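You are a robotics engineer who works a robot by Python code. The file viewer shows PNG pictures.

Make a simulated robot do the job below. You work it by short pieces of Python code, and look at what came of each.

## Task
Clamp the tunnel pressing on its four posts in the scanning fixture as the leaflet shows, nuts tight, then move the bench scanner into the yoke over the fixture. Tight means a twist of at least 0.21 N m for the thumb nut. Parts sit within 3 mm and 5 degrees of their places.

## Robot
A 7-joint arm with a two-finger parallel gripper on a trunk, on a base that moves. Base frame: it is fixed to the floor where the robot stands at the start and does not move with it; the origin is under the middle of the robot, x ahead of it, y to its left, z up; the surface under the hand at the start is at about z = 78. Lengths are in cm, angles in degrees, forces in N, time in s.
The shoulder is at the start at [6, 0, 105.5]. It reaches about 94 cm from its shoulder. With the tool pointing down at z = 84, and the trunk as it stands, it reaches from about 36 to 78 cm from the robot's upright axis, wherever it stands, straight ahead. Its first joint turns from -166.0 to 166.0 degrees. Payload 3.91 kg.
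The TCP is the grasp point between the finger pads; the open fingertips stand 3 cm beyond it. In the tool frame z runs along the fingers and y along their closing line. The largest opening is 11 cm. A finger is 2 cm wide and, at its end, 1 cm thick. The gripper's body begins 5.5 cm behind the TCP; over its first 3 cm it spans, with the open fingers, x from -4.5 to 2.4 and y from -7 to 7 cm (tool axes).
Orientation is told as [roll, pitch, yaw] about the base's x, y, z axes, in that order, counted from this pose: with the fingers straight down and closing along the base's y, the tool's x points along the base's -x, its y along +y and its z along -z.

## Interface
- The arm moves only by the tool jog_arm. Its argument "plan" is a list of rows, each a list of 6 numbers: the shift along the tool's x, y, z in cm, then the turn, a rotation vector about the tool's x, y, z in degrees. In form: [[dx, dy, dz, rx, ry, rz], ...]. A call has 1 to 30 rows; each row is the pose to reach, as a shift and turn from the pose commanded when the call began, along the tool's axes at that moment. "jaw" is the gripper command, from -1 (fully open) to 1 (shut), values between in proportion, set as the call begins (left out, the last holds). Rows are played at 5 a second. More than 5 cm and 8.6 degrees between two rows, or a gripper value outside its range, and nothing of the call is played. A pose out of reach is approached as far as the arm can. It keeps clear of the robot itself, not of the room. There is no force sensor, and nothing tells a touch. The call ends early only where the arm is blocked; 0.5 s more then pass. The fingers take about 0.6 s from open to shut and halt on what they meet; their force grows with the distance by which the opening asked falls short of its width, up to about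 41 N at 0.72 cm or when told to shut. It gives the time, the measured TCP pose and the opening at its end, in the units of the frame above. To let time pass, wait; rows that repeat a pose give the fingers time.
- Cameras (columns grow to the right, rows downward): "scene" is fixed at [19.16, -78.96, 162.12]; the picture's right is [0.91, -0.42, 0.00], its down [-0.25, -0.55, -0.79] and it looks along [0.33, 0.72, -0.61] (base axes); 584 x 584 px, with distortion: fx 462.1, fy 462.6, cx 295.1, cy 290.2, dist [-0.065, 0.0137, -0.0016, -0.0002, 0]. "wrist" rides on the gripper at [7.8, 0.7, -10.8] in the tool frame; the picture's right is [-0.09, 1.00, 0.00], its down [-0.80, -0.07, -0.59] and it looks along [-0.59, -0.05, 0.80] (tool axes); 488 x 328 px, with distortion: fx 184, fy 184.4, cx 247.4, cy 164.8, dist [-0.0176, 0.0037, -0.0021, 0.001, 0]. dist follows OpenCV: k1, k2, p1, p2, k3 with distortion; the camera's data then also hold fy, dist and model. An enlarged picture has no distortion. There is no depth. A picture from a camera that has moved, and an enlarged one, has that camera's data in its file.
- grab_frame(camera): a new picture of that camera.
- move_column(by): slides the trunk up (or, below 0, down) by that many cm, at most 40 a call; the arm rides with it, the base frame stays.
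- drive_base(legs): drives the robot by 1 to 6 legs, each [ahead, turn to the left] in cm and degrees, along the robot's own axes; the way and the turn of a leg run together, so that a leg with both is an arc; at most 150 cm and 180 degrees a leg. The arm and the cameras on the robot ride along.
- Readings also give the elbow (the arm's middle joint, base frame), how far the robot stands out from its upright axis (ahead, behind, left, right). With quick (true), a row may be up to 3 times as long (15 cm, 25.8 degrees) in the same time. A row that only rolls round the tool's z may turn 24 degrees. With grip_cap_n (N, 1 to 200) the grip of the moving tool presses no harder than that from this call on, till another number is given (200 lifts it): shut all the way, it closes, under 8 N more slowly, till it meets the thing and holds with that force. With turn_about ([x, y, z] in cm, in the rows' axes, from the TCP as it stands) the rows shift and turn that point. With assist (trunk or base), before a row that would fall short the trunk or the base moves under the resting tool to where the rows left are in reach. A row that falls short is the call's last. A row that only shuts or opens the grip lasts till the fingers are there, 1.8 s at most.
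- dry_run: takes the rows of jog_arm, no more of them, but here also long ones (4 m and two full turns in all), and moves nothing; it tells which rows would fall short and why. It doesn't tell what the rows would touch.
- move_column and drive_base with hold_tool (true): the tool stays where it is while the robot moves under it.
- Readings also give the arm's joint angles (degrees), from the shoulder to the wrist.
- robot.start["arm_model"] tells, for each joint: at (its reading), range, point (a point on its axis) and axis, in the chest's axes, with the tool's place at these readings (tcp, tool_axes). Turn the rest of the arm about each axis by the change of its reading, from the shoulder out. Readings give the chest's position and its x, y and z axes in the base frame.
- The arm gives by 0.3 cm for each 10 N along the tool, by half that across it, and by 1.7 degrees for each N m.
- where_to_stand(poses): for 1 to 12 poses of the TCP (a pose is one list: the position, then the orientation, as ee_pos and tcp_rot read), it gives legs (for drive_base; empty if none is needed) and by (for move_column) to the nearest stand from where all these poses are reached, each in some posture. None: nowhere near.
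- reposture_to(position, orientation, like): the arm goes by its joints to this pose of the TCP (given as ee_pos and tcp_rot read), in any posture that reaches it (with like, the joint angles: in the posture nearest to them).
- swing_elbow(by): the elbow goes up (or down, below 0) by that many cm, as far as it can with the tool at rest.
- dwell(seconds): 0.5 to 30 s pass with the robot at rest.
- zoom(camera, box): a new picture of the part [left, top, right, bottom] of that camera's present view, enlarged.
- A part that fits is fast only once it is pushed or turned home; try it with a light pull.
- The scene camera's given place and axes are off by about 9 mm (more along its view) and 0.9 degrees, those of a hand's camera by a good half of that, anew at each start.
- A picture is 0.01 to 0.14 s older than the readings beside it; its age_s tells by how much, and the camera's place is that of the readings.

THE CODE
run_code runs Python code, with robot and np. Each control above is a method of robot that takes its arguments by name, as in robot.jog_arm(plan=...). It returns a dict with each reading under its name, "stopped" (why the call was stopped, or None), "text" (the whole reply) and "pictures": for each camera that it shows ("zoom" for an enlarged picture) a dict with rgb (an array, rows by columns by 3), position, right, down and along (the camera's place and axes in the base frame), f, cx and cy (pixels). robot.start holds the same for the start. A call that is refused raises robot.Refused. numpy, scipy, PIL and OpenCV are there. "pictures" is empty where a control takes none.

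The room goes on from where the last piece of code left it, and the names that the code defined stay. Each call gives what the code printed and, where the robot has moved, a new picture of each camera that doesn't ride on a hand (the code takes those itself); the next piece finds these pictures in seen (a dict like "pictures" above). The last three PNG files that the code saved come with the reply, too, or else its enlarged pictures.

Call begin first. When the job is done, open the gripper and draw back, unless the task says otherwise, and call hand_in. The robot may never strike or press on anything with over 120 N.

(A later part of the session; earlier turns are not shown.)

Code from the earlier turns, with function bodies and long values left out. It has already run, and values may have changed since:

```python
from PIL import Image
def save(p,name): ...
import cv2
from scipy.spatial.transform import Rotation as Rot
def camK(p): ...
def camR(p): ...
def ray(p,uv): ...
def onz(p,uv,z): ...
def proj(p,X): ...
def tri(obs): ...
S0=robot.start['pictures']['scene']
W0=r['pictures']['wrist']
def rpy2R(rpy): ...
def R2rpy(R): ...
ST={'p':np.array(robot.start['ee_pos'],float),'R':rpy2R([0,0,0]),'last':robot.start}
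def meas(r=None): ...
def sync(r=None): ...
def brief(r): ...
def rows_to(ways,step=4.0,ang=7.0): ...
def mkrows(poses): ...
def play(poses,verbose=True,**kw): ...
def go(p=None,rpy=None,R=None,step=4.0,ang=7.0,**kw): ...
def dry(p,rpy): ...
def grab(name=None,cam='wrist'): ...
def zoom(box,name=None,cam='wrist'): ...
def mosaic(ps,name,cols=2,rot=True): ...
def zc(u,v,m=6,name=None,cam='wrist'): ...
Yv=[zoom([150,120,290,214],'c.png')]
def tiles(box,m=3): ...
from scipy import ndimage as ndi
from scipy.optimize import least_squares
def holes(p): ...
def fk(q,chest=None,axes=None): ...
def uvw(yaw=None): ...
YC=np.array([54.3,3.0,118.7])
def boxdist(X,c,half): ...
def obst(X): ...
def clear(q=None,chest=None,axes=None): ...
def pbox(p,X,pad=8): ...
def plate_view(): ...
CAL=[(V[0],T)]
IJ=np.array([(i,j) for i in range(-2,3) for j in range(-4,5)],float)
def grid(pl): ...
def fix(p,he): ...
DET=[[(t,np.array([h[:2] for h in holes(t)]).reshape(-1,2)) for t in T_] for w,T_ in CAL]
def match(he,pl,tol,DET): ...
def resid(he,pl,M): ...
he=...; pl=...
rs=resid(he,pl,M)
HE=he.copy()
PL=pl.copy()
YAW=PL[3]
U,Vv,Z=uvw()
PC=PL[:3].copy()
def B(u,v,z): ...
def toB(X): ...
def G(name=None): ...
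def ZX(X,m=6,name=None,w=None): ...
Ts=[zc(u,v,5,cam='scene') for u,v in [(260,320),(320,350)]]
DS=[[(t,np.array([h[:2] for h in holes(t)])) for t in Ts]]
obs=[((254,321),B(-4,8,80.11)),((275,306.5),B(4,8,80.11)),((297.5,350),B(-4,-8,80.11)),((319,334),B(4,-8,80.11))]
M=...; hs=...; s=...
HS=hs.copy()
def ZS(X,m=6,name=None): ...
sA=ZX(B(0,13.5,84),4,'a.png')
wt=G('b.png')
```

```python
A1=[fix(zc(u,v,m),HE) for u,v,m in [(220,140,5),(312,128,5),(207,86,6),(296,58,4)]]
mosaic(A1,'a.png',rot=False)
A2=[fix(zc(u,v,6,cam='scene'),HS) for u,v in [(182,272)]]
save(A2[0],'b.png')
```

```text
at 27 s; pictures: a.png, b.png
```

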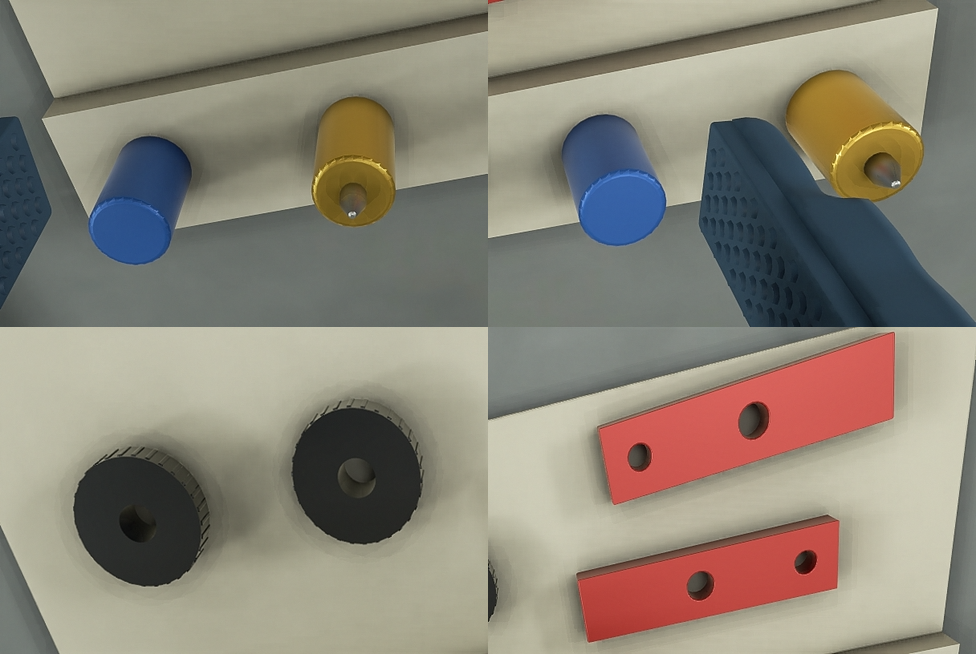

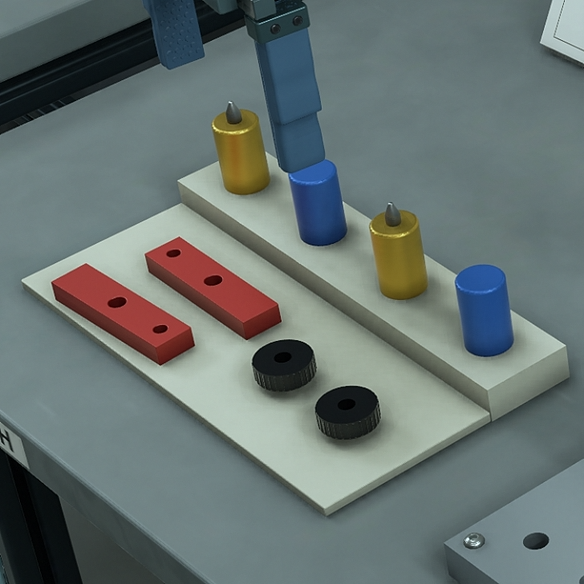

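```python
s2=A2[0]
pts={'B1':[(A1[0],(129,231)),(s2,(481,277))],
'Y1tip':[(A1[0],(352,214)),(s2,(391,203))],
'Y1top':[(A1[0],(353,193)),(s2,(394,222))],
'B2':[(A1[1],(134,210)),(s2,(313,171))],
'Y2tip':[(A1[1],(408,184)),(s2,(231,102))],
'Y2top':[(A1[1],(389,162)),(s2,(235,121))],
'N1':[(A1[2],(138,196)),(s2,(346,404))],
'N2':[(A1[2],(357,150)),(s2,(283,357))],
'S1c':[(A1[3],(265,93)),(s2,(117,302))],
'S1h':[(A1[3],(151,130)),(s2,(160,328.5))],
'S2c':[(A1[3],(212,258)),(s2,(213,280.5))],
'S2h':[(A1[3],(317,235)),(s2,(174,253))],
'trayc':[(wt,(153,61)),(s2,(327,511))],
'rack':[(A1[0],(42,118)),(s2,(488,390))],
}
PT={}
for k,o in pts.items():
    X,e=tri(o); PT[k]=X; print(k,X,toB(X),round(e[0],3))
sB=ZS(B(0,13.5,84),6,'a.png'); sC=ZS(B(0,-13.5,84),6,'b.png')
```

```text
B1 [41.975 30.414 84.047] [ 0.037 29.545 84.047] 0.072
Y1tip [39.373 36.917 85.229] [ 0.028 36.549 85.229] 0.039
Y1top [39.371 36.913 84.077] [ 0.025 36.546 84.077] 0.03
B2 [36.805 43.427 83.995] [ 0.053 43.547 83.995] 0.017
Y2tip [34.166 49.931 85.226] [ 0.009 50.566 85.226] 0.024
Y2top [34.142 49.885 84.043] [-0.03  50.532 84.043] 0.052
N1 [34.144 28.392 80.191] [-7.985 30.565 80.191] 0.0
N2 [32.22  33.441 80.185] [-7.904 35.968 80.185] 0.022
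S1c [25.616 42.029 79.936] [-10.859  46.391  79.936] 0.003
S1h [27.171 38.808 79.931] [-10.607  42.823  79.931] 0.003
S2c [30.513 41.896 79.884] [-6.359 44.454 79.884] 0.013
S2h [29.173 45.213 79.908] [-6.375 48.031 79.908] 0.018
trayc [31.532 23.045 78.395] [-12.392  26.566  78.395] 0.058
rack [40.78  26.707 80.043] [-2.445 26.543 80.043] 0.017
at 27 s; pictures: a.png, b.png
```

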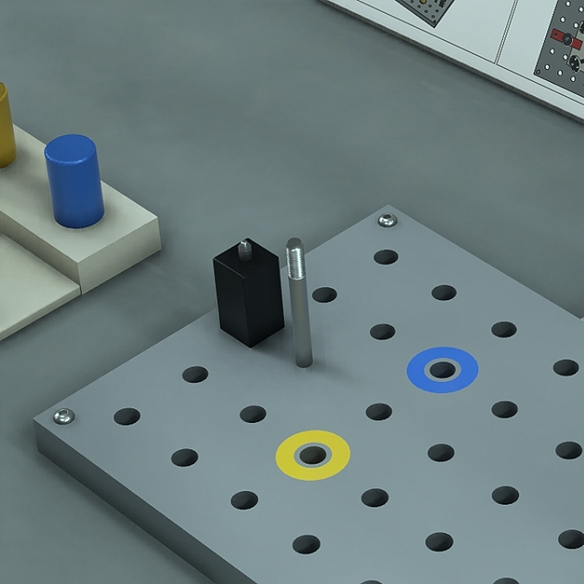

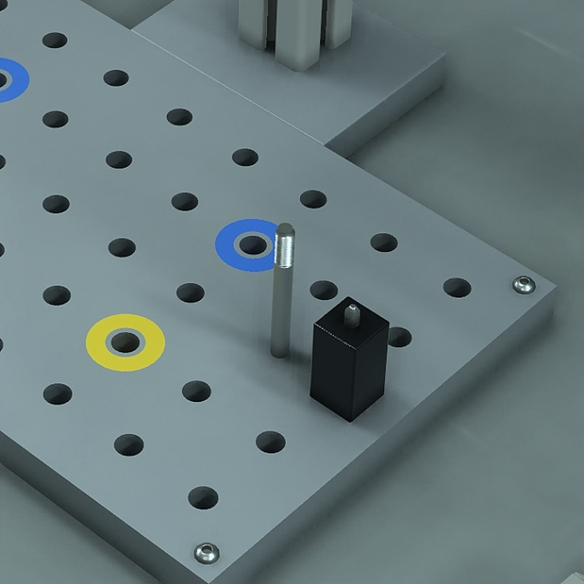

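```python
for k,o in {'studtop':[(sA,(254,233)),(sB,(294,240))],'heelpin':[(sA,(248,82)),(sB,(245,240))],'heelc1':[(sA,(207,32)),(sB,(213,258))],'heelc2':[(sA,(208,107)),(sB,(247,276))],'heelc3':[(sA,(283,102)),(sB,(279,257))]}.items():
    X,e=tri(o); PT[k]=X; print(k,toB(X),round(e[0],3))
print('stud base',toB(onz(sB,(304,362),80.1)),toB(onz(sC,(280,353),80.1)))
zt=PT['studtop'][2]
print('right stud top',toB(onz(sC,(286,225),zt)),'right heel pin',toB(onz(sC,(353,306),PT['heelpin'][2])))
for z_ in (85.5,86,86.5,87): print(z_,proj(sB,B(0,13.2,z_)))
def dist(p,a,b,z): return np.linalg.norm(onz(p,a,z)-onz(p,b,z))
print('post d',dist(A1[0],(311,192),(396,192),84),'nut d',dist(A1[2],(292,148),(423,152),80.19),'nut hole',dist(A1[2],(338,150),(376,150),80.19))
print('strap',[toB(onz(A1[3],c,79.9)) for c in [(92,253),(351,194),(349,260),(101,315)]], [toB(onz(A1[3],c,79.9)) for c in [(113,102),(407,7),(405,90),(128,177)]])
print('strap holes',dist(A1[3],(199,259),(226,257),79.9),dist(A1[3],(306,236),(329,234),79.9))
print('stud d',dist(sA,(240,222),(267,220),87),'pin d',dist(A1[0],(341,196),(365,196),84.1),'heel pin',dist(sA,(237,71),(259,71),84.5),'hole',dist(sA,(121,245),(151,245),80.1),dist(sA,(94,45),(130,45),80.1))
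```

```text
studtop [-0.    13.023 87.178] 0.034
heelpin [ 0.009 16.581 85.285] 0.049
heelc1 [-1.041 17.648 84.295] 0.001
heelc2 [-0.992 15.487 84.338] 0.105
heelc3 [ 1.071 15.497 84.3  ] 0.007
stud base [ 0.018 13.019 80.1  ] [ -0.038 -13.083  80.1  ]
right stud top [  0.111 -12.977  87.178] right heel pin [ -0.021 -16.666  85.285]
85.5 [[293.209 268.348]]
86 [[292.46 259.57]]
86.5 [[291.707 250.747]]
87 [[290.95  241.881]]
post d 2.512334592884312 nut d 3.050710208814998 nut hole 0.8863956161237413
strap [array([-7.384, 40.371, 79.9  ]), array([-7.447, 49.128, 79.9  ]), array([-5.341, 49.148, 79.9  ]), array([-5.231, 40.337, 79.9  ])] [array([-11.58 ,  41.753,  79.9  ]), array([-12.133,  50.521,  79.9  ]), array([-10.06 ,  50.638,  79.9  ]), array([-9.443, 41.925, 79.9  ])]
strap holes 0.9376692362247986 0.7781202915805429
stud d 0.7540806640102315 pin d 0.7084985226745097 heel pin 0.6066418472024159 hole 1.206545841799691 1.1830626365073786
at 27 s; pictures: none, as the robot has not moved
```

```python
go([36,30,98],[0,0,62],jaw=0.2)
f1=ZS(ST['p']+[0,0,8],4,'a.png')
w=G('b.png')
```

```text
t=28.9 pos=[35.91, 29.98, 97.9] rot=[0.1, 0.1, 62.1] open=4.39 q=[-21.4, 19.3, 27.7, 117.7, -12.5, 45.8, -5.6] stop=None
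at 29 s; pictures: scene, a.png, b.png
```

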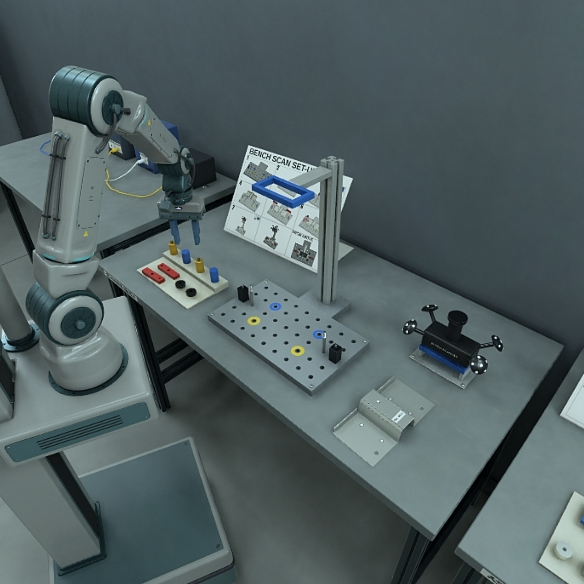

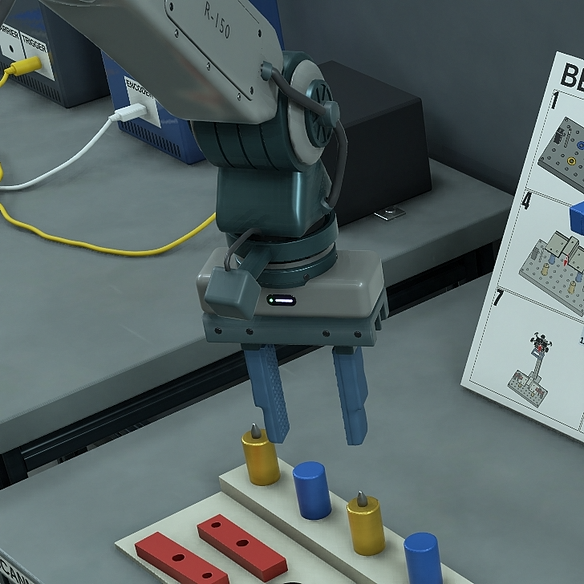

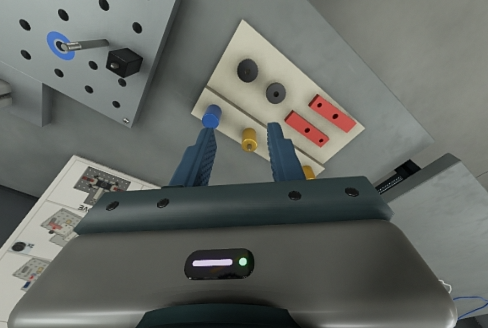

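```python
def draw(p,curves,name=None,s=2,col=(255,0,255)):
    im=cv2.resize(np.ascontiguousarray(p['rgb']),None,fx=s,fy=s,interpolation=cv2.INTER_CUBIC)
    for c in curves:
        uv=(proj(p,np.array(c))+0.5)*s-0.5
        if np.abs(uv).max()>1e5: continue
        if len(uv)==1: cv2.drawMarker(im,tuple(int(round(x)) for x in uv[0]),col,cv2.MARKER_CROSS,10,1)
        else: cv2.polylines(im,[np.round(uv*16).astype(np.int32)],False,col,1,cv2.LINE_AA,4)
    if name: Image.fromarray(im).save(name)
    return im
def circ(c,r,R=np.eye(3),n=48):
    t=np.linspace(0,2*np.pi,n+1); return np.array(c)+r*(np.outer(np.cos(t),R[:,0])+np.outer(np.sin(t),R[:,1]))
# nominal camera in the tool frame, from all views
Rs=[];ts=[]
for w_,_ in CAL+[(wt,None)][:0]:
    p_,R_=w_['tcp']; Rs.append(R_.T@camR(w_)); ts.append(R_.T@(w_['position']-p_))
print(np.array(ts)); print(Rot.from_matrix(Rs).as_rotvec(degrees=True))
RCn=Rot.from_matrix(Rs).mean().as_matrix(); tCn=np.mean(ts,0)
RC=RCn@Rot.from_rotvec(HE[3:6],degrees=True).as_matrix(); tC=tCn+RCn@HE[:3]; print(tC)
def toolpose(p):
    R=camR(p)@RC.T; return np.array(p['position'])-R@tC,R
def fingers(p_,R_,op):
    return [p_+np.array([[1,s*op/2,-3],[1,s*op/2,3],[-1,s*op/2,3],[-1,s*op/2,-3]])@R_.T for s in(1,-1)]
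zf=fix(zc(242,145,4),HE); p_,R_=toolpose(zf); print(p_,meas()[0])
draw(zf,fingers(p_,R_,4.39),'a.png')
zs=ZS(p_,6); draw(zs,fingers(p_,R_,4.39),'b.png',s=1.5);
```

```text
[[  7.87    0.697 -10.932]
 [  7.804   0.604 -10.578]
 [  7.875   0.738 -10.831]
 [  7.814   0.668 -10.854]
 [  7.905   0.842 -10.899]
 [  7.844   0.762 -10.831]
 [  7.807   0.513 -10.82 ]]
[[-27.628 -29.954  91.528]
 [-27.587 -30.071  91.41 ]
 [-27.494 -30.194  91.588]
 [-27.421 -30.15   91.635]
 [-27.486 -30.17   91.413]
 [-27.673 -30.179  91.542]
 [-27.625 -30.155  91.391]]
[  7.638   1.317 -11.27 ]
[35.82  30.003 97.94 ] [35.91 29.98 97.9 ]
at 29 s; pictures: a.png, b.png
```

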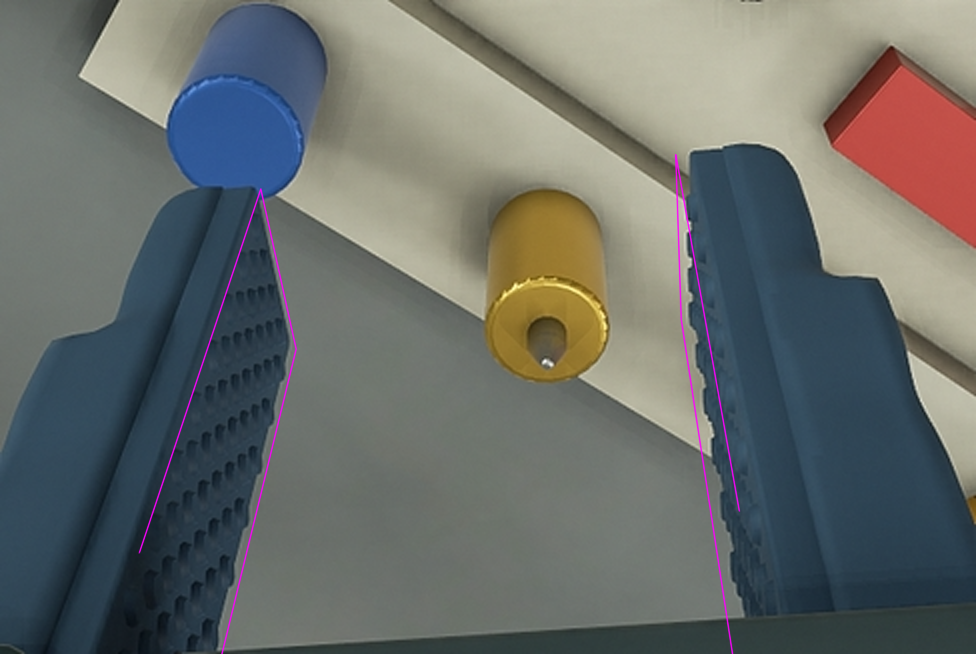

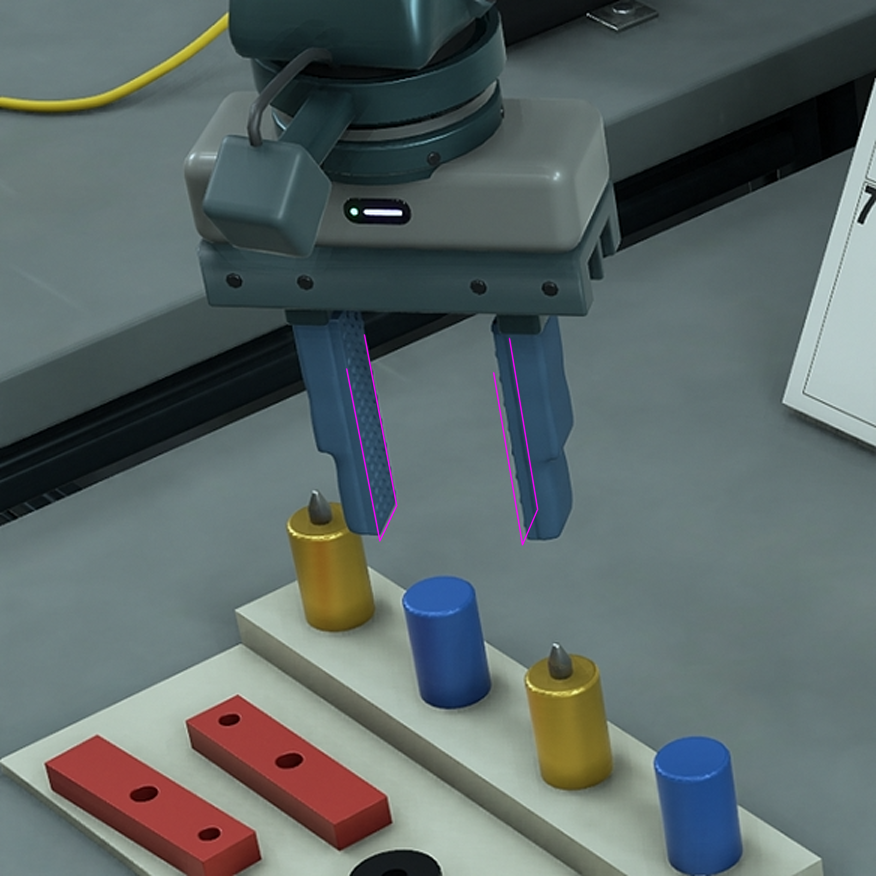

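```python
S0f=fix(S0,HS); W0f=fix(W0,HE)
print('bench edge',[toB(onz(S0f,c,78.05)) for c in [(97,262),(433,537),(564,345)]])
for z_ in (72,76,80): print(z_,[toB(onz(S0f,c,z_)) for c in [(150,410),(122,296)]])
print(tri([(S0f,(122,296)),(W0f,(208,13))]))
print('robot',toB(np.array([0.4,-0.14,0])))
ys=ZS(YC,6,'a.png')
save(fix(Yv[0],HE),'b.png')
for i in range(3):
    r=robot.dwell(seconds=0.5); ST['last']=r; print(brief(r),r['chest position'])
print(r['text'])
```

```text
bench edge [array([-18.675,  67.791,  78.05 ]), array([-19.45 , -55.979,  78.05 ]), array([ 46.01 , -55.789,  78.05 ])]
72 [array([-37.054,   9.456,  72.   ]), array([-19.165,  53.734,  72.   ])]
76 [array([-38.145,   6.232,  76.   ]), array([-21.049,  48.549,  76.   ])]
80 [array([-39.237,   3.007,  80.   ]), array([-22.933,  43.364,  80.   ])]
(array([16.178, 22.072, 89.178]), [np.float64(0.26719443398119785), np.float64(0.2671944339811988)])
robot [-49.895  16.554   0.   ]
t=29.4 pos=[35.89, 29.99, 97.9] rot=[0.0, 0.1, 62.0] open=4.39 q=[-21.4, 19.3, 27.7, 117.7, -12.5, 45.8, -5.4] stop=None [0.05, -0.06, 105.41]
t=29.9 pos=[35.89, 29.99, 97.9] rot=[0.0, 0.1, 62.0] open=4.39 q=[-21.4, 19.3, 27.7, 117.7, -12.5, 45.8, -5.4] stop=None [0.05, -0.06, 105.41]
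t=30.4 pos=[35.9, 30.01, 97.88] rot=[0.0, 0.1, 62.0] open=4.39 q=[-21.5, 19.4, 27.7, 117.7, -12.5, 45.7, -5.3] stop=None [0.05, -0.06, 105.41]
clock: 30.4
ee_pos: [35.9, 30.01, 97.88]
tcp_rot: [0.0, 0.1, 62.0]
opening: 4.39
joint angles: [-21.5, 19.4, 27.7, 117.7, -12.5, 45.7, -5.3]
elbow: [20.24, 7.29, 140.08]
trunk travel left (down, up): [-50.0, 11.0]
robot x, y, heading: [0.4, -0.14, 0.2]
stands out: [42.0, 25.0, 36.0, 25.8]
chest position: [0.05, -0.06, 105.41]
chest axes: [[1.0, 0.0, 0.0], [0.0, 1.0, -0.0002], [0.0, 0.0002, 1.0]]
at 30 s; pictures: scene, a.png, b.png
```

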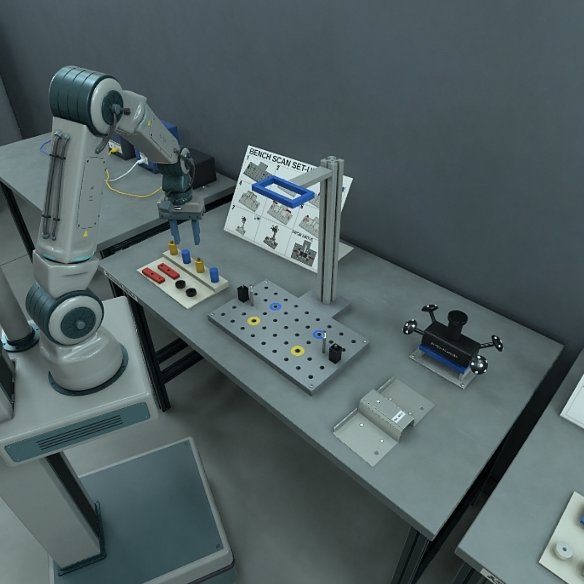

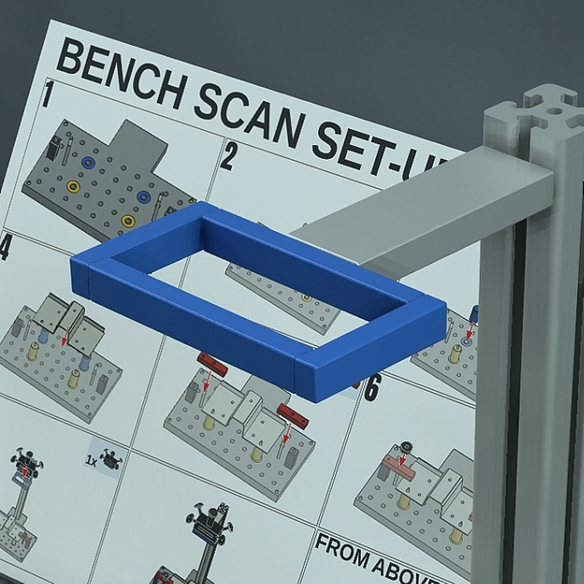

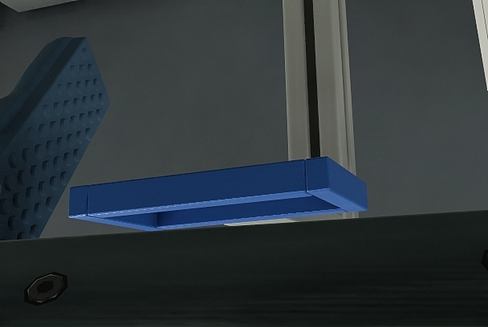

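```python
yw=fix(Yv[0],HE)
for a,b in [((69,215),(314,368)),((328,188),(71,256)),((70,187),(316,403)),((367,209),(201,202))]:
    X,e=tri([(yw,a),(ys,b)]); print(toB(X),e[0])
r=robot.move_column(by=-24,hold_tool=True); ST['last']=r; print(r['text'])
```

```text
[ -3.201  -6.002 119.384] 0.05932221678945802
[ -3.104   6.03  119.419] 0.07409649916463835
[ -3.165  -6.038 118.102] 0.05202826447033098
[  3.295   6.052 119.405] 0.0017703802259027906
clock: 34.4
ee_pos: [35.98, 29.98, 97.95]
tcp_rot: [0.2, 0.0, 61.9]
opening: 4.39
joint angles: [-16.8, 6.0, 31.1, 92.1, -3.1, 82.8, -13.8]
elbow: [12.38, 3.97, 119.25]
trunk travel left (down, up): [-26.0, 35.0]
robot x, y, heading: [0.4, -0.14, 0.2]
stands out: [42.0, 25.0, 35.5, 25.8]
chest position: [0.05, 0.01, 81.81]
chest axes: [[1.0, 0.0, 0.0], [0.0, 1.0, -0.0001], [0.0, 0.0001, 1.0]]
at 34 s; pictures: scene
```

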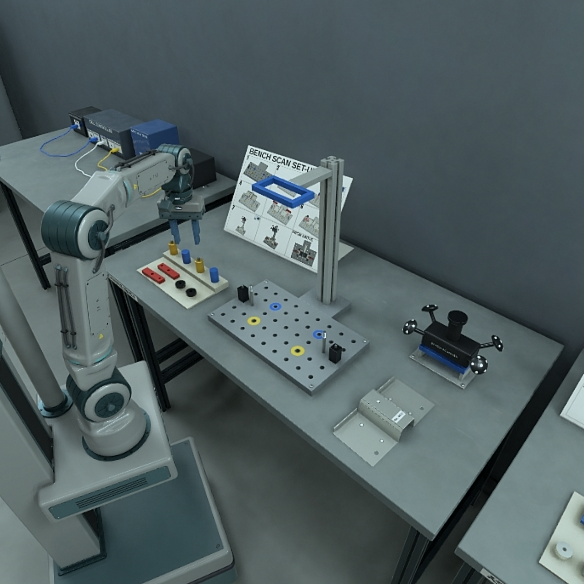

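```python
YC=B(0.05,0,118.75); sync()
def obst(X):
    return np.minimum.reduce([boxdist(X,YC,[3.25,6.05,0.7]),boxdist(X,YC+U*9,[7,1.3,0.7]),boxdist(X,YC+U*17-Z*18,[2.2,2.2,21.5])])
def jw(op): return float(np.clip(1-2*op/11,-1,1))
def wait(s=0.5):
    r=robot.dwell(seconds=s); ST['last']=r; return r
def RB(yaw=0,pitch=0,roll=0): return rpy2R([roll,pitch,YAW+yaw])
def state(tag=''):
    l=ST['last']; p,R=meas()
    print(tag,'B',toB(p),'rot',np.array(l['tcp_rot'])-[0,0,YAW],'open',l['opening'],'lag',np.round(np.array([U,Vv,Z])@(p-ST['p']),2),'clr',min(clear().values()))
def fine(p,R,tol=0.025,atol=0.15,n=4,verbose=True):
    p=np.array(p,float)
    for i in range(n):
        wait(0.5); pm,Rm=meas()
        e=p-pm; er=Rot.from_matrix(Rm.T@R).as_rotvec(degrees=True)
        if np.linalg.norm(e)<tol and np.linalg.norm(er)<atol: break
        ST['p'],ST['R']=pm,Rm
        go(p,R=R,verbose=False)
    else:
        wait(0.5); pm,Rm=meas(); e=p-pm; er=Rot.from_matrix(Rm.T@R).as_rotvec(degrees=True)
    ST['p'],ST['R']=p,R
    if verbose: print('fine',i,'err',np.array([U,Vv,Z])@e,er)
go(B(0.03,36.55,90),R=RB(0),jaw=jw(4.4)); fine(B(0.03,36.55,90),RB(0)); state()
def postcurves(c,ztop,pin=True,r=1.25):
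    c=np.array([c[0],c[1],0]); L=[circ(c+Z*ztop,r),circ(c+Z*(ztop-4),r)]
    if pin: L+=[[c+Z*(ztop+1.2)]]
    return L
z1=ZX(B(0.03,36.55,83),6); draw(z1,postcurves(B(0.03,36.55,0),84.05),'a.png');
```

```text
t=36.1 pos=[39.36, 36.99, 89.93] rot=[-0.2, -0.3, 21.7] open=4.39 q=[-27.5, 19.2, 26.9, 89.0, -9.2, 73.9, 33.9] stop=None
fine 3 err [0.016 0.165 0.   ] [-0.3   -0.101 -0.429]
 B [ 0.014 36.385 90.   ] rot [-0.3   0.1  -0.43] open 4.39 lag [-0.02 -0.16  0.  ] clr 17.9
at 41 s; pictures: scene, a.png
```

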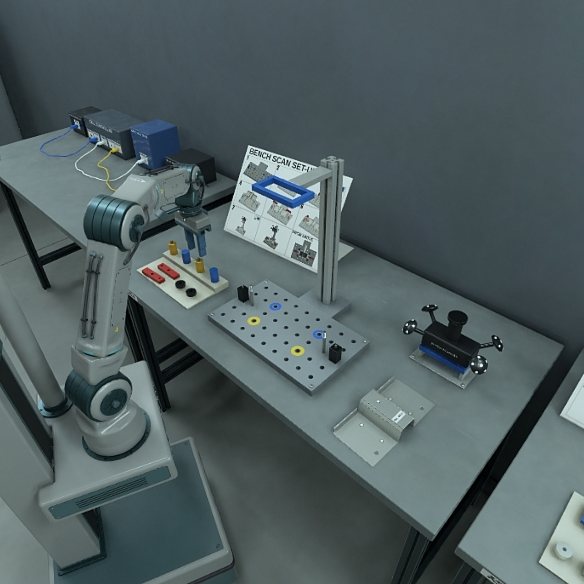

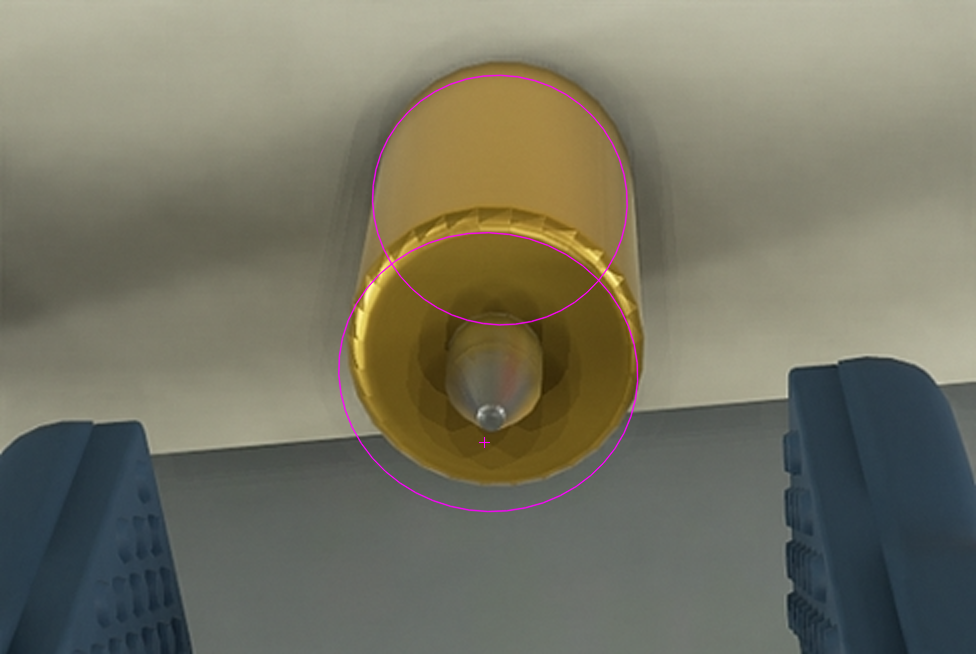

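```python
def ymask(p):
    a=p['rgb'].astype(int); return (a[...,0]-a[...,2]>50)
def probe(tag):
    z_=fix(zc(255,125,6),HE); m=ndi.binary_fill_holes(ymask(z_)); cy,cx=ndi.center_of_mass(m)
    pt,Rt=toolpose(z_)
    print(tag,'read',toB(meas()[0]),ST['last']['tcp_rot'],'cam',toB(pt),R2rpy(Rt),'post',toB(onz(z_,(cx,cy),82.1)),'px',round(cx,1),round(cy,1),ST['last']['chest position'][2])
probe('0')
wait(1); probe('wait')
for d in (0.05,0.05,0.05,0.1,0.1,-0.05,-0.05,-0.05,-0.1,-0.1):
    go(ST['p']+Vv*d,verbose=False); print('   end',toB(meas()[0]),ST['last']['tcp_rot']); wait(0.5); probe(f'{d} cmd {toB(ST["p"])[1]:.2f}')
```

```text
0 read [ 0.014 36.385 90.   ] [-0.3, 0.1, 21.3] cam [-0.071 36.529 89.807] [-0.161  0.18  21.335] post [-0.029 36.599 82.1  ] px 171.2 106.7 81.82
wait read [ 0.014 36.385 90.   ] [-0.3, 0.1, 21.3] cam [-0.071 36.53  89.807] [-0.159  0.179 21.338] post [-0.028 36.596 82.1  ] px 170.9 106.8 81.82
   end [-0.035 36.534 90.   ] [-0.3, 0.2, 21.3]
0.05 cmd 36.60 read [-0.051 36.519 90.   ] [-0.3, 0.1, 21.3] cam [-0.068 36.541 89.956] [-0.285  0.124 21.336] post [-0.02  36.487 82.1  ] px 165.5 104.0 81.82
   end [-0.061 36.523 90.   ] [-0.3, 0.1, 21.3]
0.05 cmd 36.65 read [-0.061 36.523 90.   ] [-0.3, 0.1, 21.3] cam [-0.067 36.542 89.957] [-0.281  0.117 21.338] post [-0.02 36.49 82.1 ] px 165.6 103.8 81.82
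   end [ 0.    36.703 89.94 ] [-0.3, 0.1, 21.3]
0.05 cmd 36.70 read [ 0.    36.703 89.95 ] [-0.3, 0.1, 21.3] cam [-0.156 36.537 90.023] [-0.329  0.153 21.287] post [-0.068 36.387 82.1  ] px 161.0 105.3 81.82
   end [-0.104 36.766 90.06 ] [-0.3, 0.1, 21.3]
0.1 cmd 36.80 read [-0.107 36.757 90.07 ] [-0.3, 0.1, 21.3] cam [-0.024 36.815 89.942] [-0.124  0.065 21.325] post [ 0.035 36.54  82.1  ] px 152.3 105.6 81.82
   end [-0.107 36.757 90.07 ] [-0.3, 0.1, 21.3]
0.1 cmd 36.90 read [-0.096 36.785 90.04 ] [-0.3, 0.1, 21.3] cam [-0.009 36.851 89.922] [-0.127  0.065 21.322] post [ 0.035 36.548 82.1  ] px 150.6 105.4 81.82
   end [-0.093 36.794 90.04 ] [-0.3, 0.1, 21.3]
-0.05 cmd 36.85 read [-0.096 36.785 90.04 ] [-0.3, 0.1, 21.3] cam [-0.009 36.852 89.922] [-0.122  0.064 21.323] post [ 0.035 36.549 82.1  ] px 150.6 105.4 81.82
   end [-0.12  36.643 89.95 ] [-0.3, 0.1, 21.3]
-0.05 cmd 36.80 read [-0.117 36.653 89.95 ] [-0.3, 0.1, 21.3] cam [ 0.023 36.565 90.038] [-0.259  0.032 21.303] post [ 0.123 36.363 82.1  ] px 157.7 105.0 81.82
   end [-0.117 36.653 89.95 ] [-0.3, 0.1, 21.3]
-0.05 cmd 36.75 read [-0.117 36.653 89.95 ] [-0.3, 0.1, 21.3] cam [ 0.023 36.565 90.038] [-0.258  0.034 21.303] post [ 0.124 36.359 82.1  ] px 157.4 105.2 81.82
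   end [-0.068 36.45  89.86 ] [-0.3, 0.1, 21.3]
-0.1 cmd 36.65 read [-0.077 36.454 89.87 ] [-0.3, 0.1, 21.3] cam [-0.087 36.554 89.887] [-0.194  0.104 21.317] post [-0.021 36.527 82.1  ] px 166.3 106.2 81.82
   end [-0.074 36.463 89.87 ] [-0.3, 0.1, 21.3]
-0.1 cmd 36.55 read [-0.074 36.463 89.87 ] [-0.3, 0.1, 21.3] cam [-0.088 36.554 89.887] [-0.195  0.109 21.32 ] post [-0.019 36.521 82.1  ] px 166.0 106.4 81.82
at 51 s; pictures: scene, 152_zoom.png, 155_zoom.png, 158_zoom.png
```

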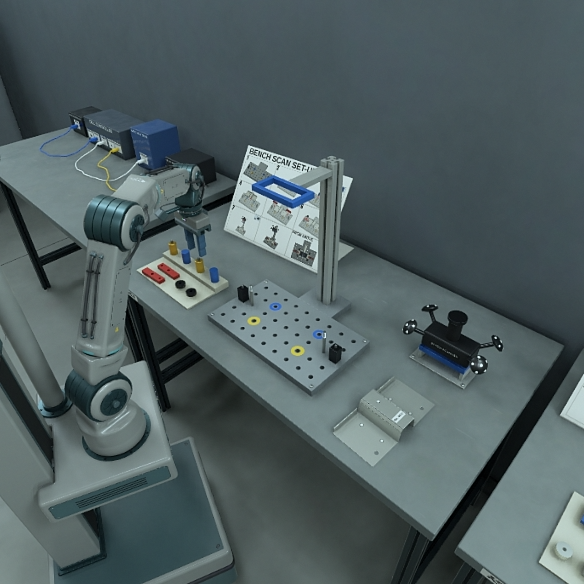

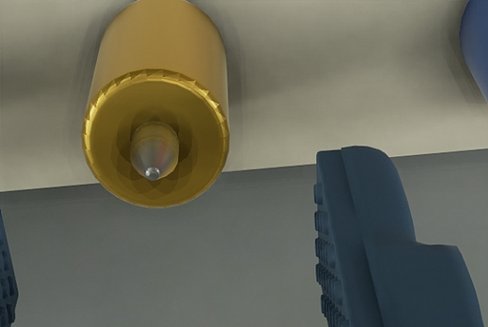

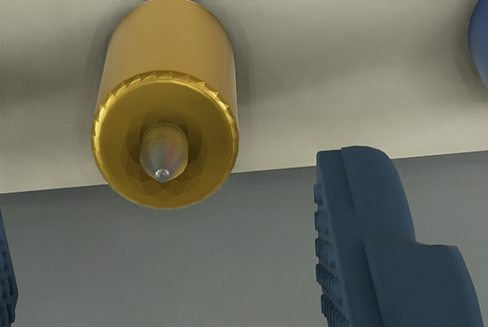

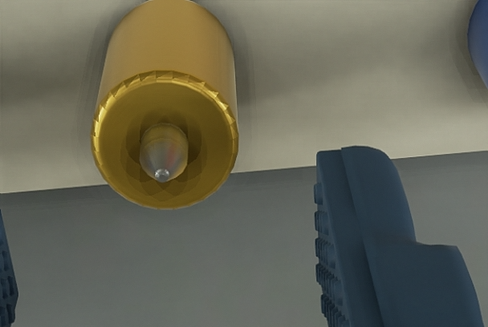

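```python
ST['R']=rpy2R([-0.25,0.1,21.32]); ST['p']=B(-0.05,36.5,89.95)
go(B(0.03,36.55,86),R=RB(0),step=2); go(B(0.03,36.55,84.4),step=1); wait(0.5); state()
def tpic(m=4,c=(238,150),name=None): return fix(zc(c[0],c[1],m,name),HE)
z1=tpic(); a=draw(z1,postcurves(B(0.03,36.55,0),84.05),s=1)
def grip(j,n=5,**kw):
    r=play([(ST['p'],ST['R'])]*n,verbose=False,jaw=j,**kw); return r
grip(1,grip_cap_n=30); wait(0.5); state()
z2=tpic(); b=draw(z2,postcurves(B(0.03,36.55,0),84.05),s=1)
Image.fromarray(np.hstack([a,b])).save('a.png')
```

```text
t=51.8 pos=[39.37, 36.84, 86.01] rot=[-0.1, 0.1, 21.8] open=4.39 q=[-27.6, 20.7, 26.3, 93.4, -9.8, 68.4, 34.4] stop=None
t=52.6 pos=[39.29, 36.85, 84.45] rot=[-0.1, 0.1, 21.8] open=4.39 q=[-27.8, 21.5, 26.1, 95.0, -10.3, 66.1, 34.7] stop=None
 B [-0.083 36.521 84.49 ] rot [-0.1   0.1   0.07] open 4.39 lag [-0.11 -0.03  0.09] clr 17.5
 B [-0.096 36.515 84.49 ] rot [-0.1   0.1   0.07] open 2.42 lag [-0.13 -0.03  0.09] clr 17.5
at 55 s; pictures: scene, a.png
```

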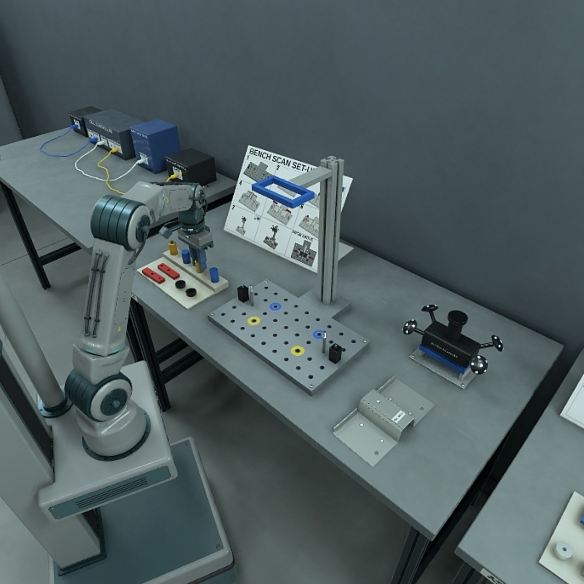

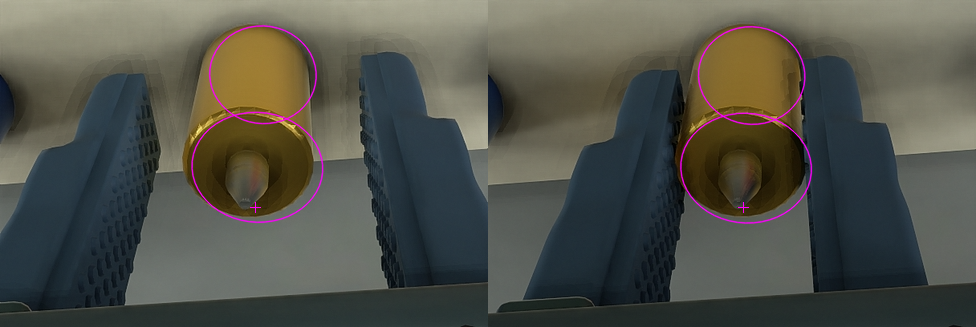

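```python
go(ST['p']+Z*0.6,step=0.3); state(); go(ST['p']+Z*2,step=0.5); state(); go(ST['p']+Z*2.5,step=1.5); wait(); state()
zs=ZS(ST['p']-Z*3,6); Image.fromarray(cv2.resize(zs['rgb'][150:450,150:450],None,fx=3,fy=3,interpolation=cv2.INTER_CUBIC)).save('a.png')
z3=tpic(5,(238,145)); draw(z3,[],'b.png');
```

```text
t=56.1 pos=[39.24, 36.82, 85.0] rot=[-0.1, 0.1, 21.8] open=2.42 q=[-27.7, 21.0, 26.2, 94.6, -10.0, 66.9, 34.6] stop=None
 B [-0.131 36.508 85.   ] rot [-0.1   0.1   0.07] open 2.42 lag [-0.16 -0.04  0.  ] clr 17.6
t=57.1 pos=[39.41, 36.86, 87.05] rot=[-0.1, 0.1, 21.8] open=2.42 q=[-27.7, 20.2, 26.3, 92.2, -9.5, 69.9, 34.1] stop=None
 B [ 0.042 36.482 87.05 ] rot [-0.1   0.1   0.07] open 2.42 lag [ 0.01 -0.07  0.05] clr 17.7
t=58.0 pos=[39.5, 36.81, 89.52] rot=[-0.1, 0.1, 21.8] open=2.42 q=[-27.6, 19.3, 26.4, 89.4, -9.0, 73.6, 33.5] stop=None
 B [ 0.107 36.402 89.5  ] rot [-0.1   0.1   0.07] open 2.42 lag [ 0.08 -0.15  0.  ] clr 17.8
at 58 s; pictures: scene, a.png, b.png
```

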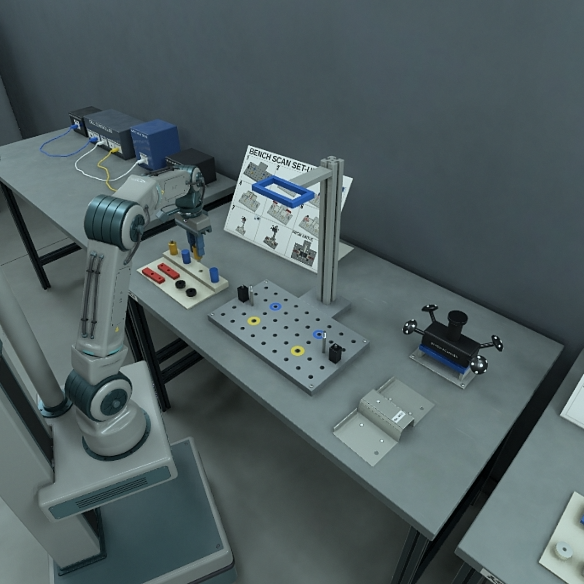

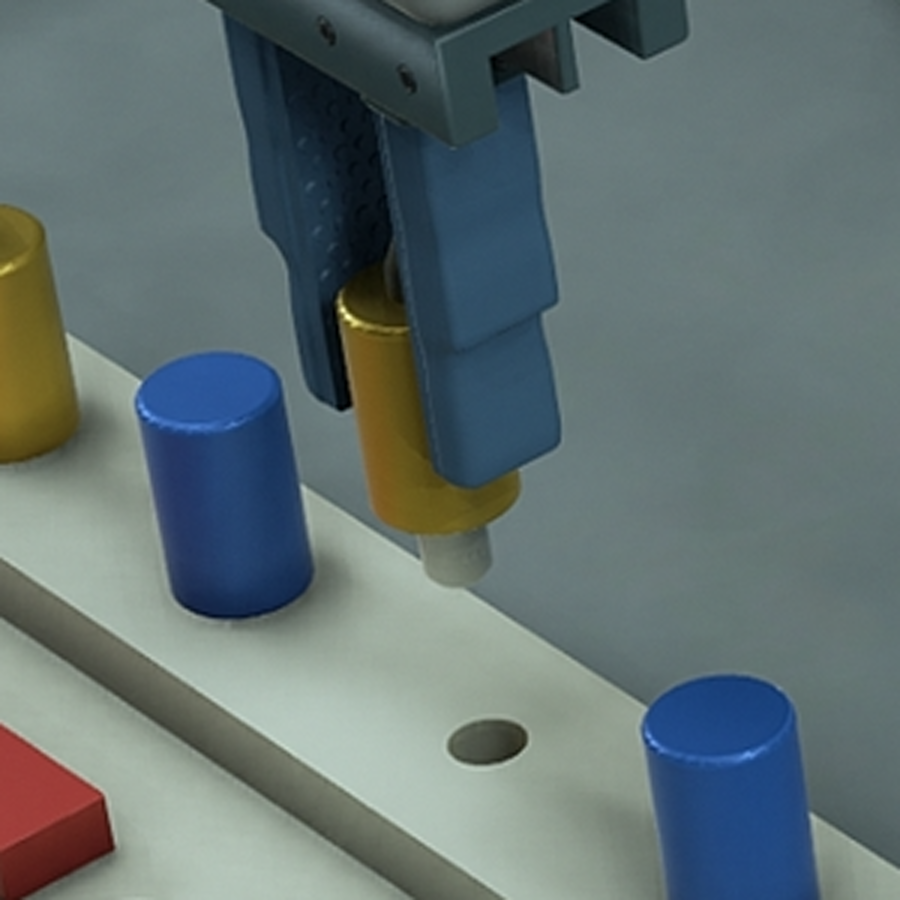

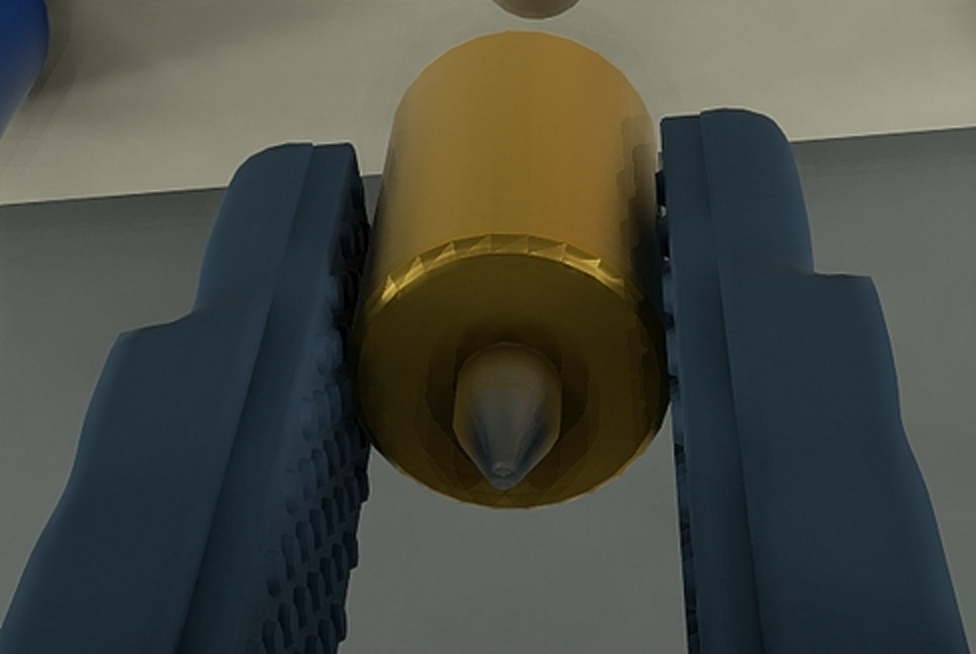

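```python
go(B(-7,36,89.5),verbose=False); go(B(-7,10,89),verbose=False); state(); go(B(-6,-8,88),verbose=False); state()
go(B(-4,-8,87),step=1); wait(); state()
GRID=grid(np.r_[PL[:4],4,4])
def apply(p,loc): # loc: extra correction in camera frame
    return fix(p,loc)
def pnp(boxes=((165,55),(310,55),(165,140),(310,140)),m=3,verbose=True,excl=None):
    Ts=[fix(zc(u,v,m),HE) for u,v in boxes]
    obs=[]
    for t in Ts:
        h=np.array([x[:2] for x in holes(t)]).reshape(-1,2)
        if not len(h): continue
        X=np.array([onz(t,x,PL[2]) for x in h]); d=np.linalg.norm(X[:,None]-GRID[None],axis=2); i=d.argmin(1); ok=d.min(1)<0.45
        if ok.any(): obs.append((t,h[ok],i[ok]))
    def f(x,obs): return np.r_[np.concatenate([(proj(fix(t,x),GRID[i])-h).ravel() for t,h,i in obs])/0.25,x[:3]/0.09,x[3:]/0.12]
    s=least_squares(f,np.zeros(6),args=(obs,),loss='cauchy',f_scale=2)
    n=len(set(np.concatenate([o[2] for o in obs])))
    pt,Rt=toolpose(fix(Ts[0],s.x))
    if verbose: print('pnp n',n,'med',round(np.median(np.abs(s.fun[:-6]))*0.25,2),'corr',s.x,'tool',toB(pt),R2rpy(Rt)-[0,0,YAW])
    return s.x,pt,Rt
loc,pt,Rt=pnp()
w=G('a.png')
```

```text
B [-7.052  9.986 89.11 ] rot [0.1  0.1  0.07] open 2.42 lag [-0.05 -0.01  0.11] clr 4.9
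 B [-5.973 -8.078 88.13 ] rot [0.1  0.1  0.07] open 2.42 lag [ 0.03 -0.08  0.13] clr 4.7
t=63.6 pos=[52.13, -6.13, 87.04] rot=[0.1, 0.1, 21.8] open=2.42 q=[7.3, 13.9, -0.2, 99.0, 0.0, 67.2, -29.3] stop=None
 B [-4.008 -8.172 87.03 ] rot [0.1  0.1  0.07] open 2.42 lag [-0.01 -0.17  0.03] clr 4.7
pnp n 18 med 0.08 corr [-0.082  0.073  0.043  0.172 -0.103 -0.062] tool [-4.027 -8.081 87.105] [0.023 0.185 0.062]
at 64 s; pictures: scene, a.png
```

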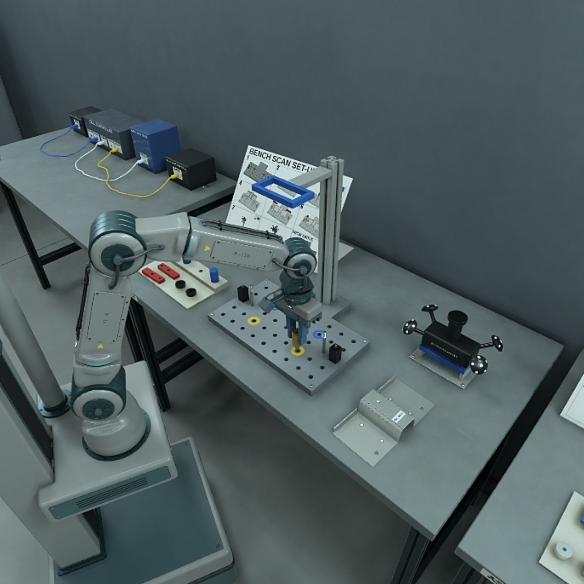

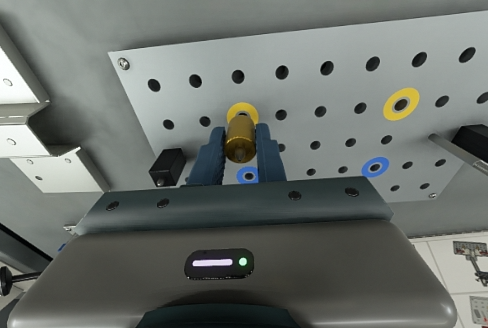

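```python
def edgefit(pics,model,x0,sig,searches=(10,6,3,2),verbose=True,minG=4):
    x=np.array(x0,float);x0=x.copy();sig=np.array(sig,float)
    ims=[cv2.GaussianBlur(p['rgb'].astype(np.float32),(0,0),0.8) for p in pics]
    for sr in searches:
        obs=[]
        for k,(p,im) in enumerate(zip(pics,ims)):
            cs=model(x,k); 
            if not len(cs): obs.append(None); continue
            uvs=[proj(p,c) for c in cs]; tg=np.concatenate([np.gradient(u,axis=0) for u in uvs]); uv=np.concatenate(uvs)
            nrm=np.c_[-tg[:,1],tg[:,0]]; nrm/=np.linalg.norm(nrm,axis=1)[:,None]+1e-9
            ts=np.arange(-sr-1,sr+1.01,0.25)
            P=uv[:,None]+ts[None,:,None]*nrm[:,None]
            val=cv2.remap(im,P[...,0].astype(np.float32),P[...,1].astype(np.float32),cv2.INTER_LINEAR,borderMode=cv2.BORDER_REPLICATE)
            g=np.linalg.norm(val[:,8:]-val[:,:-8],axis=2); tt=ts[4:-4]
            gw=g*np.exp(-0.5*(tt/(sr*0.9))**2)[None]
            j=gw.argmax(1); gm=g[np.arange(len(j)),j]
            H,W=im.shape[:2]
            ok=(gm>minG)&(j>0)&(j<len(tt)-1)&(uv[:,0]>3)&(uv[:,0]<W-4)&(uv[:,1]>3)&(uv[:,1]<H-4)
            obs.append((uv+tt[j][:,None]*nrm,nrm,ok))
        def f(y):
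            r_=[]
            for k,p in enumerate(pics):
                if obs[k] is None: continue
                q,nrm,ok=obs[k]; uv=proj(p,np.concatenate(model(y,k)))
                r_.append(((uv-q)*nrm).sum(1)[ok])
            return np.r_[np.concatenate(r_),(y-x0)/sig]
        s=least_squares(f,x,loss='cauchy',f_scale=max(0.5,sr/5),x_scale=sig); x=s.x
    e=s.fun[:-len(x)]
    if verbose: print('fit',x,'n',len(e),'med',round(float(np.median(np.abs(e))),2))
    return x
def arc(c,r,a0,a1,R=None,n=25):
    t=np.radians(np.linspace(a0,a1,n)); 
    e1,e2=(U,Vv) if R is None else (R[:,0],R[:,1])
    return np.array(c)+r*(np.outer(np.cos(t),e1)+np.outer(np.sin(t),e2))
def seg(a,b,n=15): return np.linspace(a,b,n)
def azim(p,X):
    d=np.array(p['position'])-X; return np.degrees(np.arctan2(d@Vv,d@U))
def fitpost(zp,c0,held=True,r=1.25):
    az=azim(zp,B(*c0))
    def model(x,k):
        top=B(*x[:3]); bot=B(x[0]+x[3],x[1]+x[4],x[2]-4)
        return [arc(bot+Z*0.03,r,az-70,az+70),arc(top-Z*0.045,r-0.03,az+180-(50 if held else 75),az+180+(50 if held else 75))]
    x=edgefit([zp],model,np.r_[c0,0,0],[0.3,0.3,0.3,0.01,0.01]); return x,model(x,0)
zp=fix(tpic(6,(242,140)),loc)
x,cs=fitpost(zp,toB(pt)+[0,0,-0.35])
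a=draw(zp,cs+[circ(B(-4,-8,PL[2]),1.75)],'a.png')
zs=ZS(B(-4,-8,82),6)
cc=[circ(B(x[0],x[1],x[2]-4),1.25),circ(B(x[0],x[1],x[2]-5.6),0.6),circ(B(-4,-8,PL[2]),0.6)]
im=draw(zs,cc,s=4); Image.fromarray(im[900:1500,870:1470]).save('b.png')
Image.fromarray(draw(zs,[],s=4)[900:1500,870:1470]).save('c.png')
print('post rel tool',x[:3]-toB(pt))
```

```text
fit [-4.094 -8.028 86.585  0.001 -0.001] n 50 med 0.21
post rel tool [-0.067  0.052 -0.52 ]
at 64 s; pictures: a.png, b.png, c.png
```

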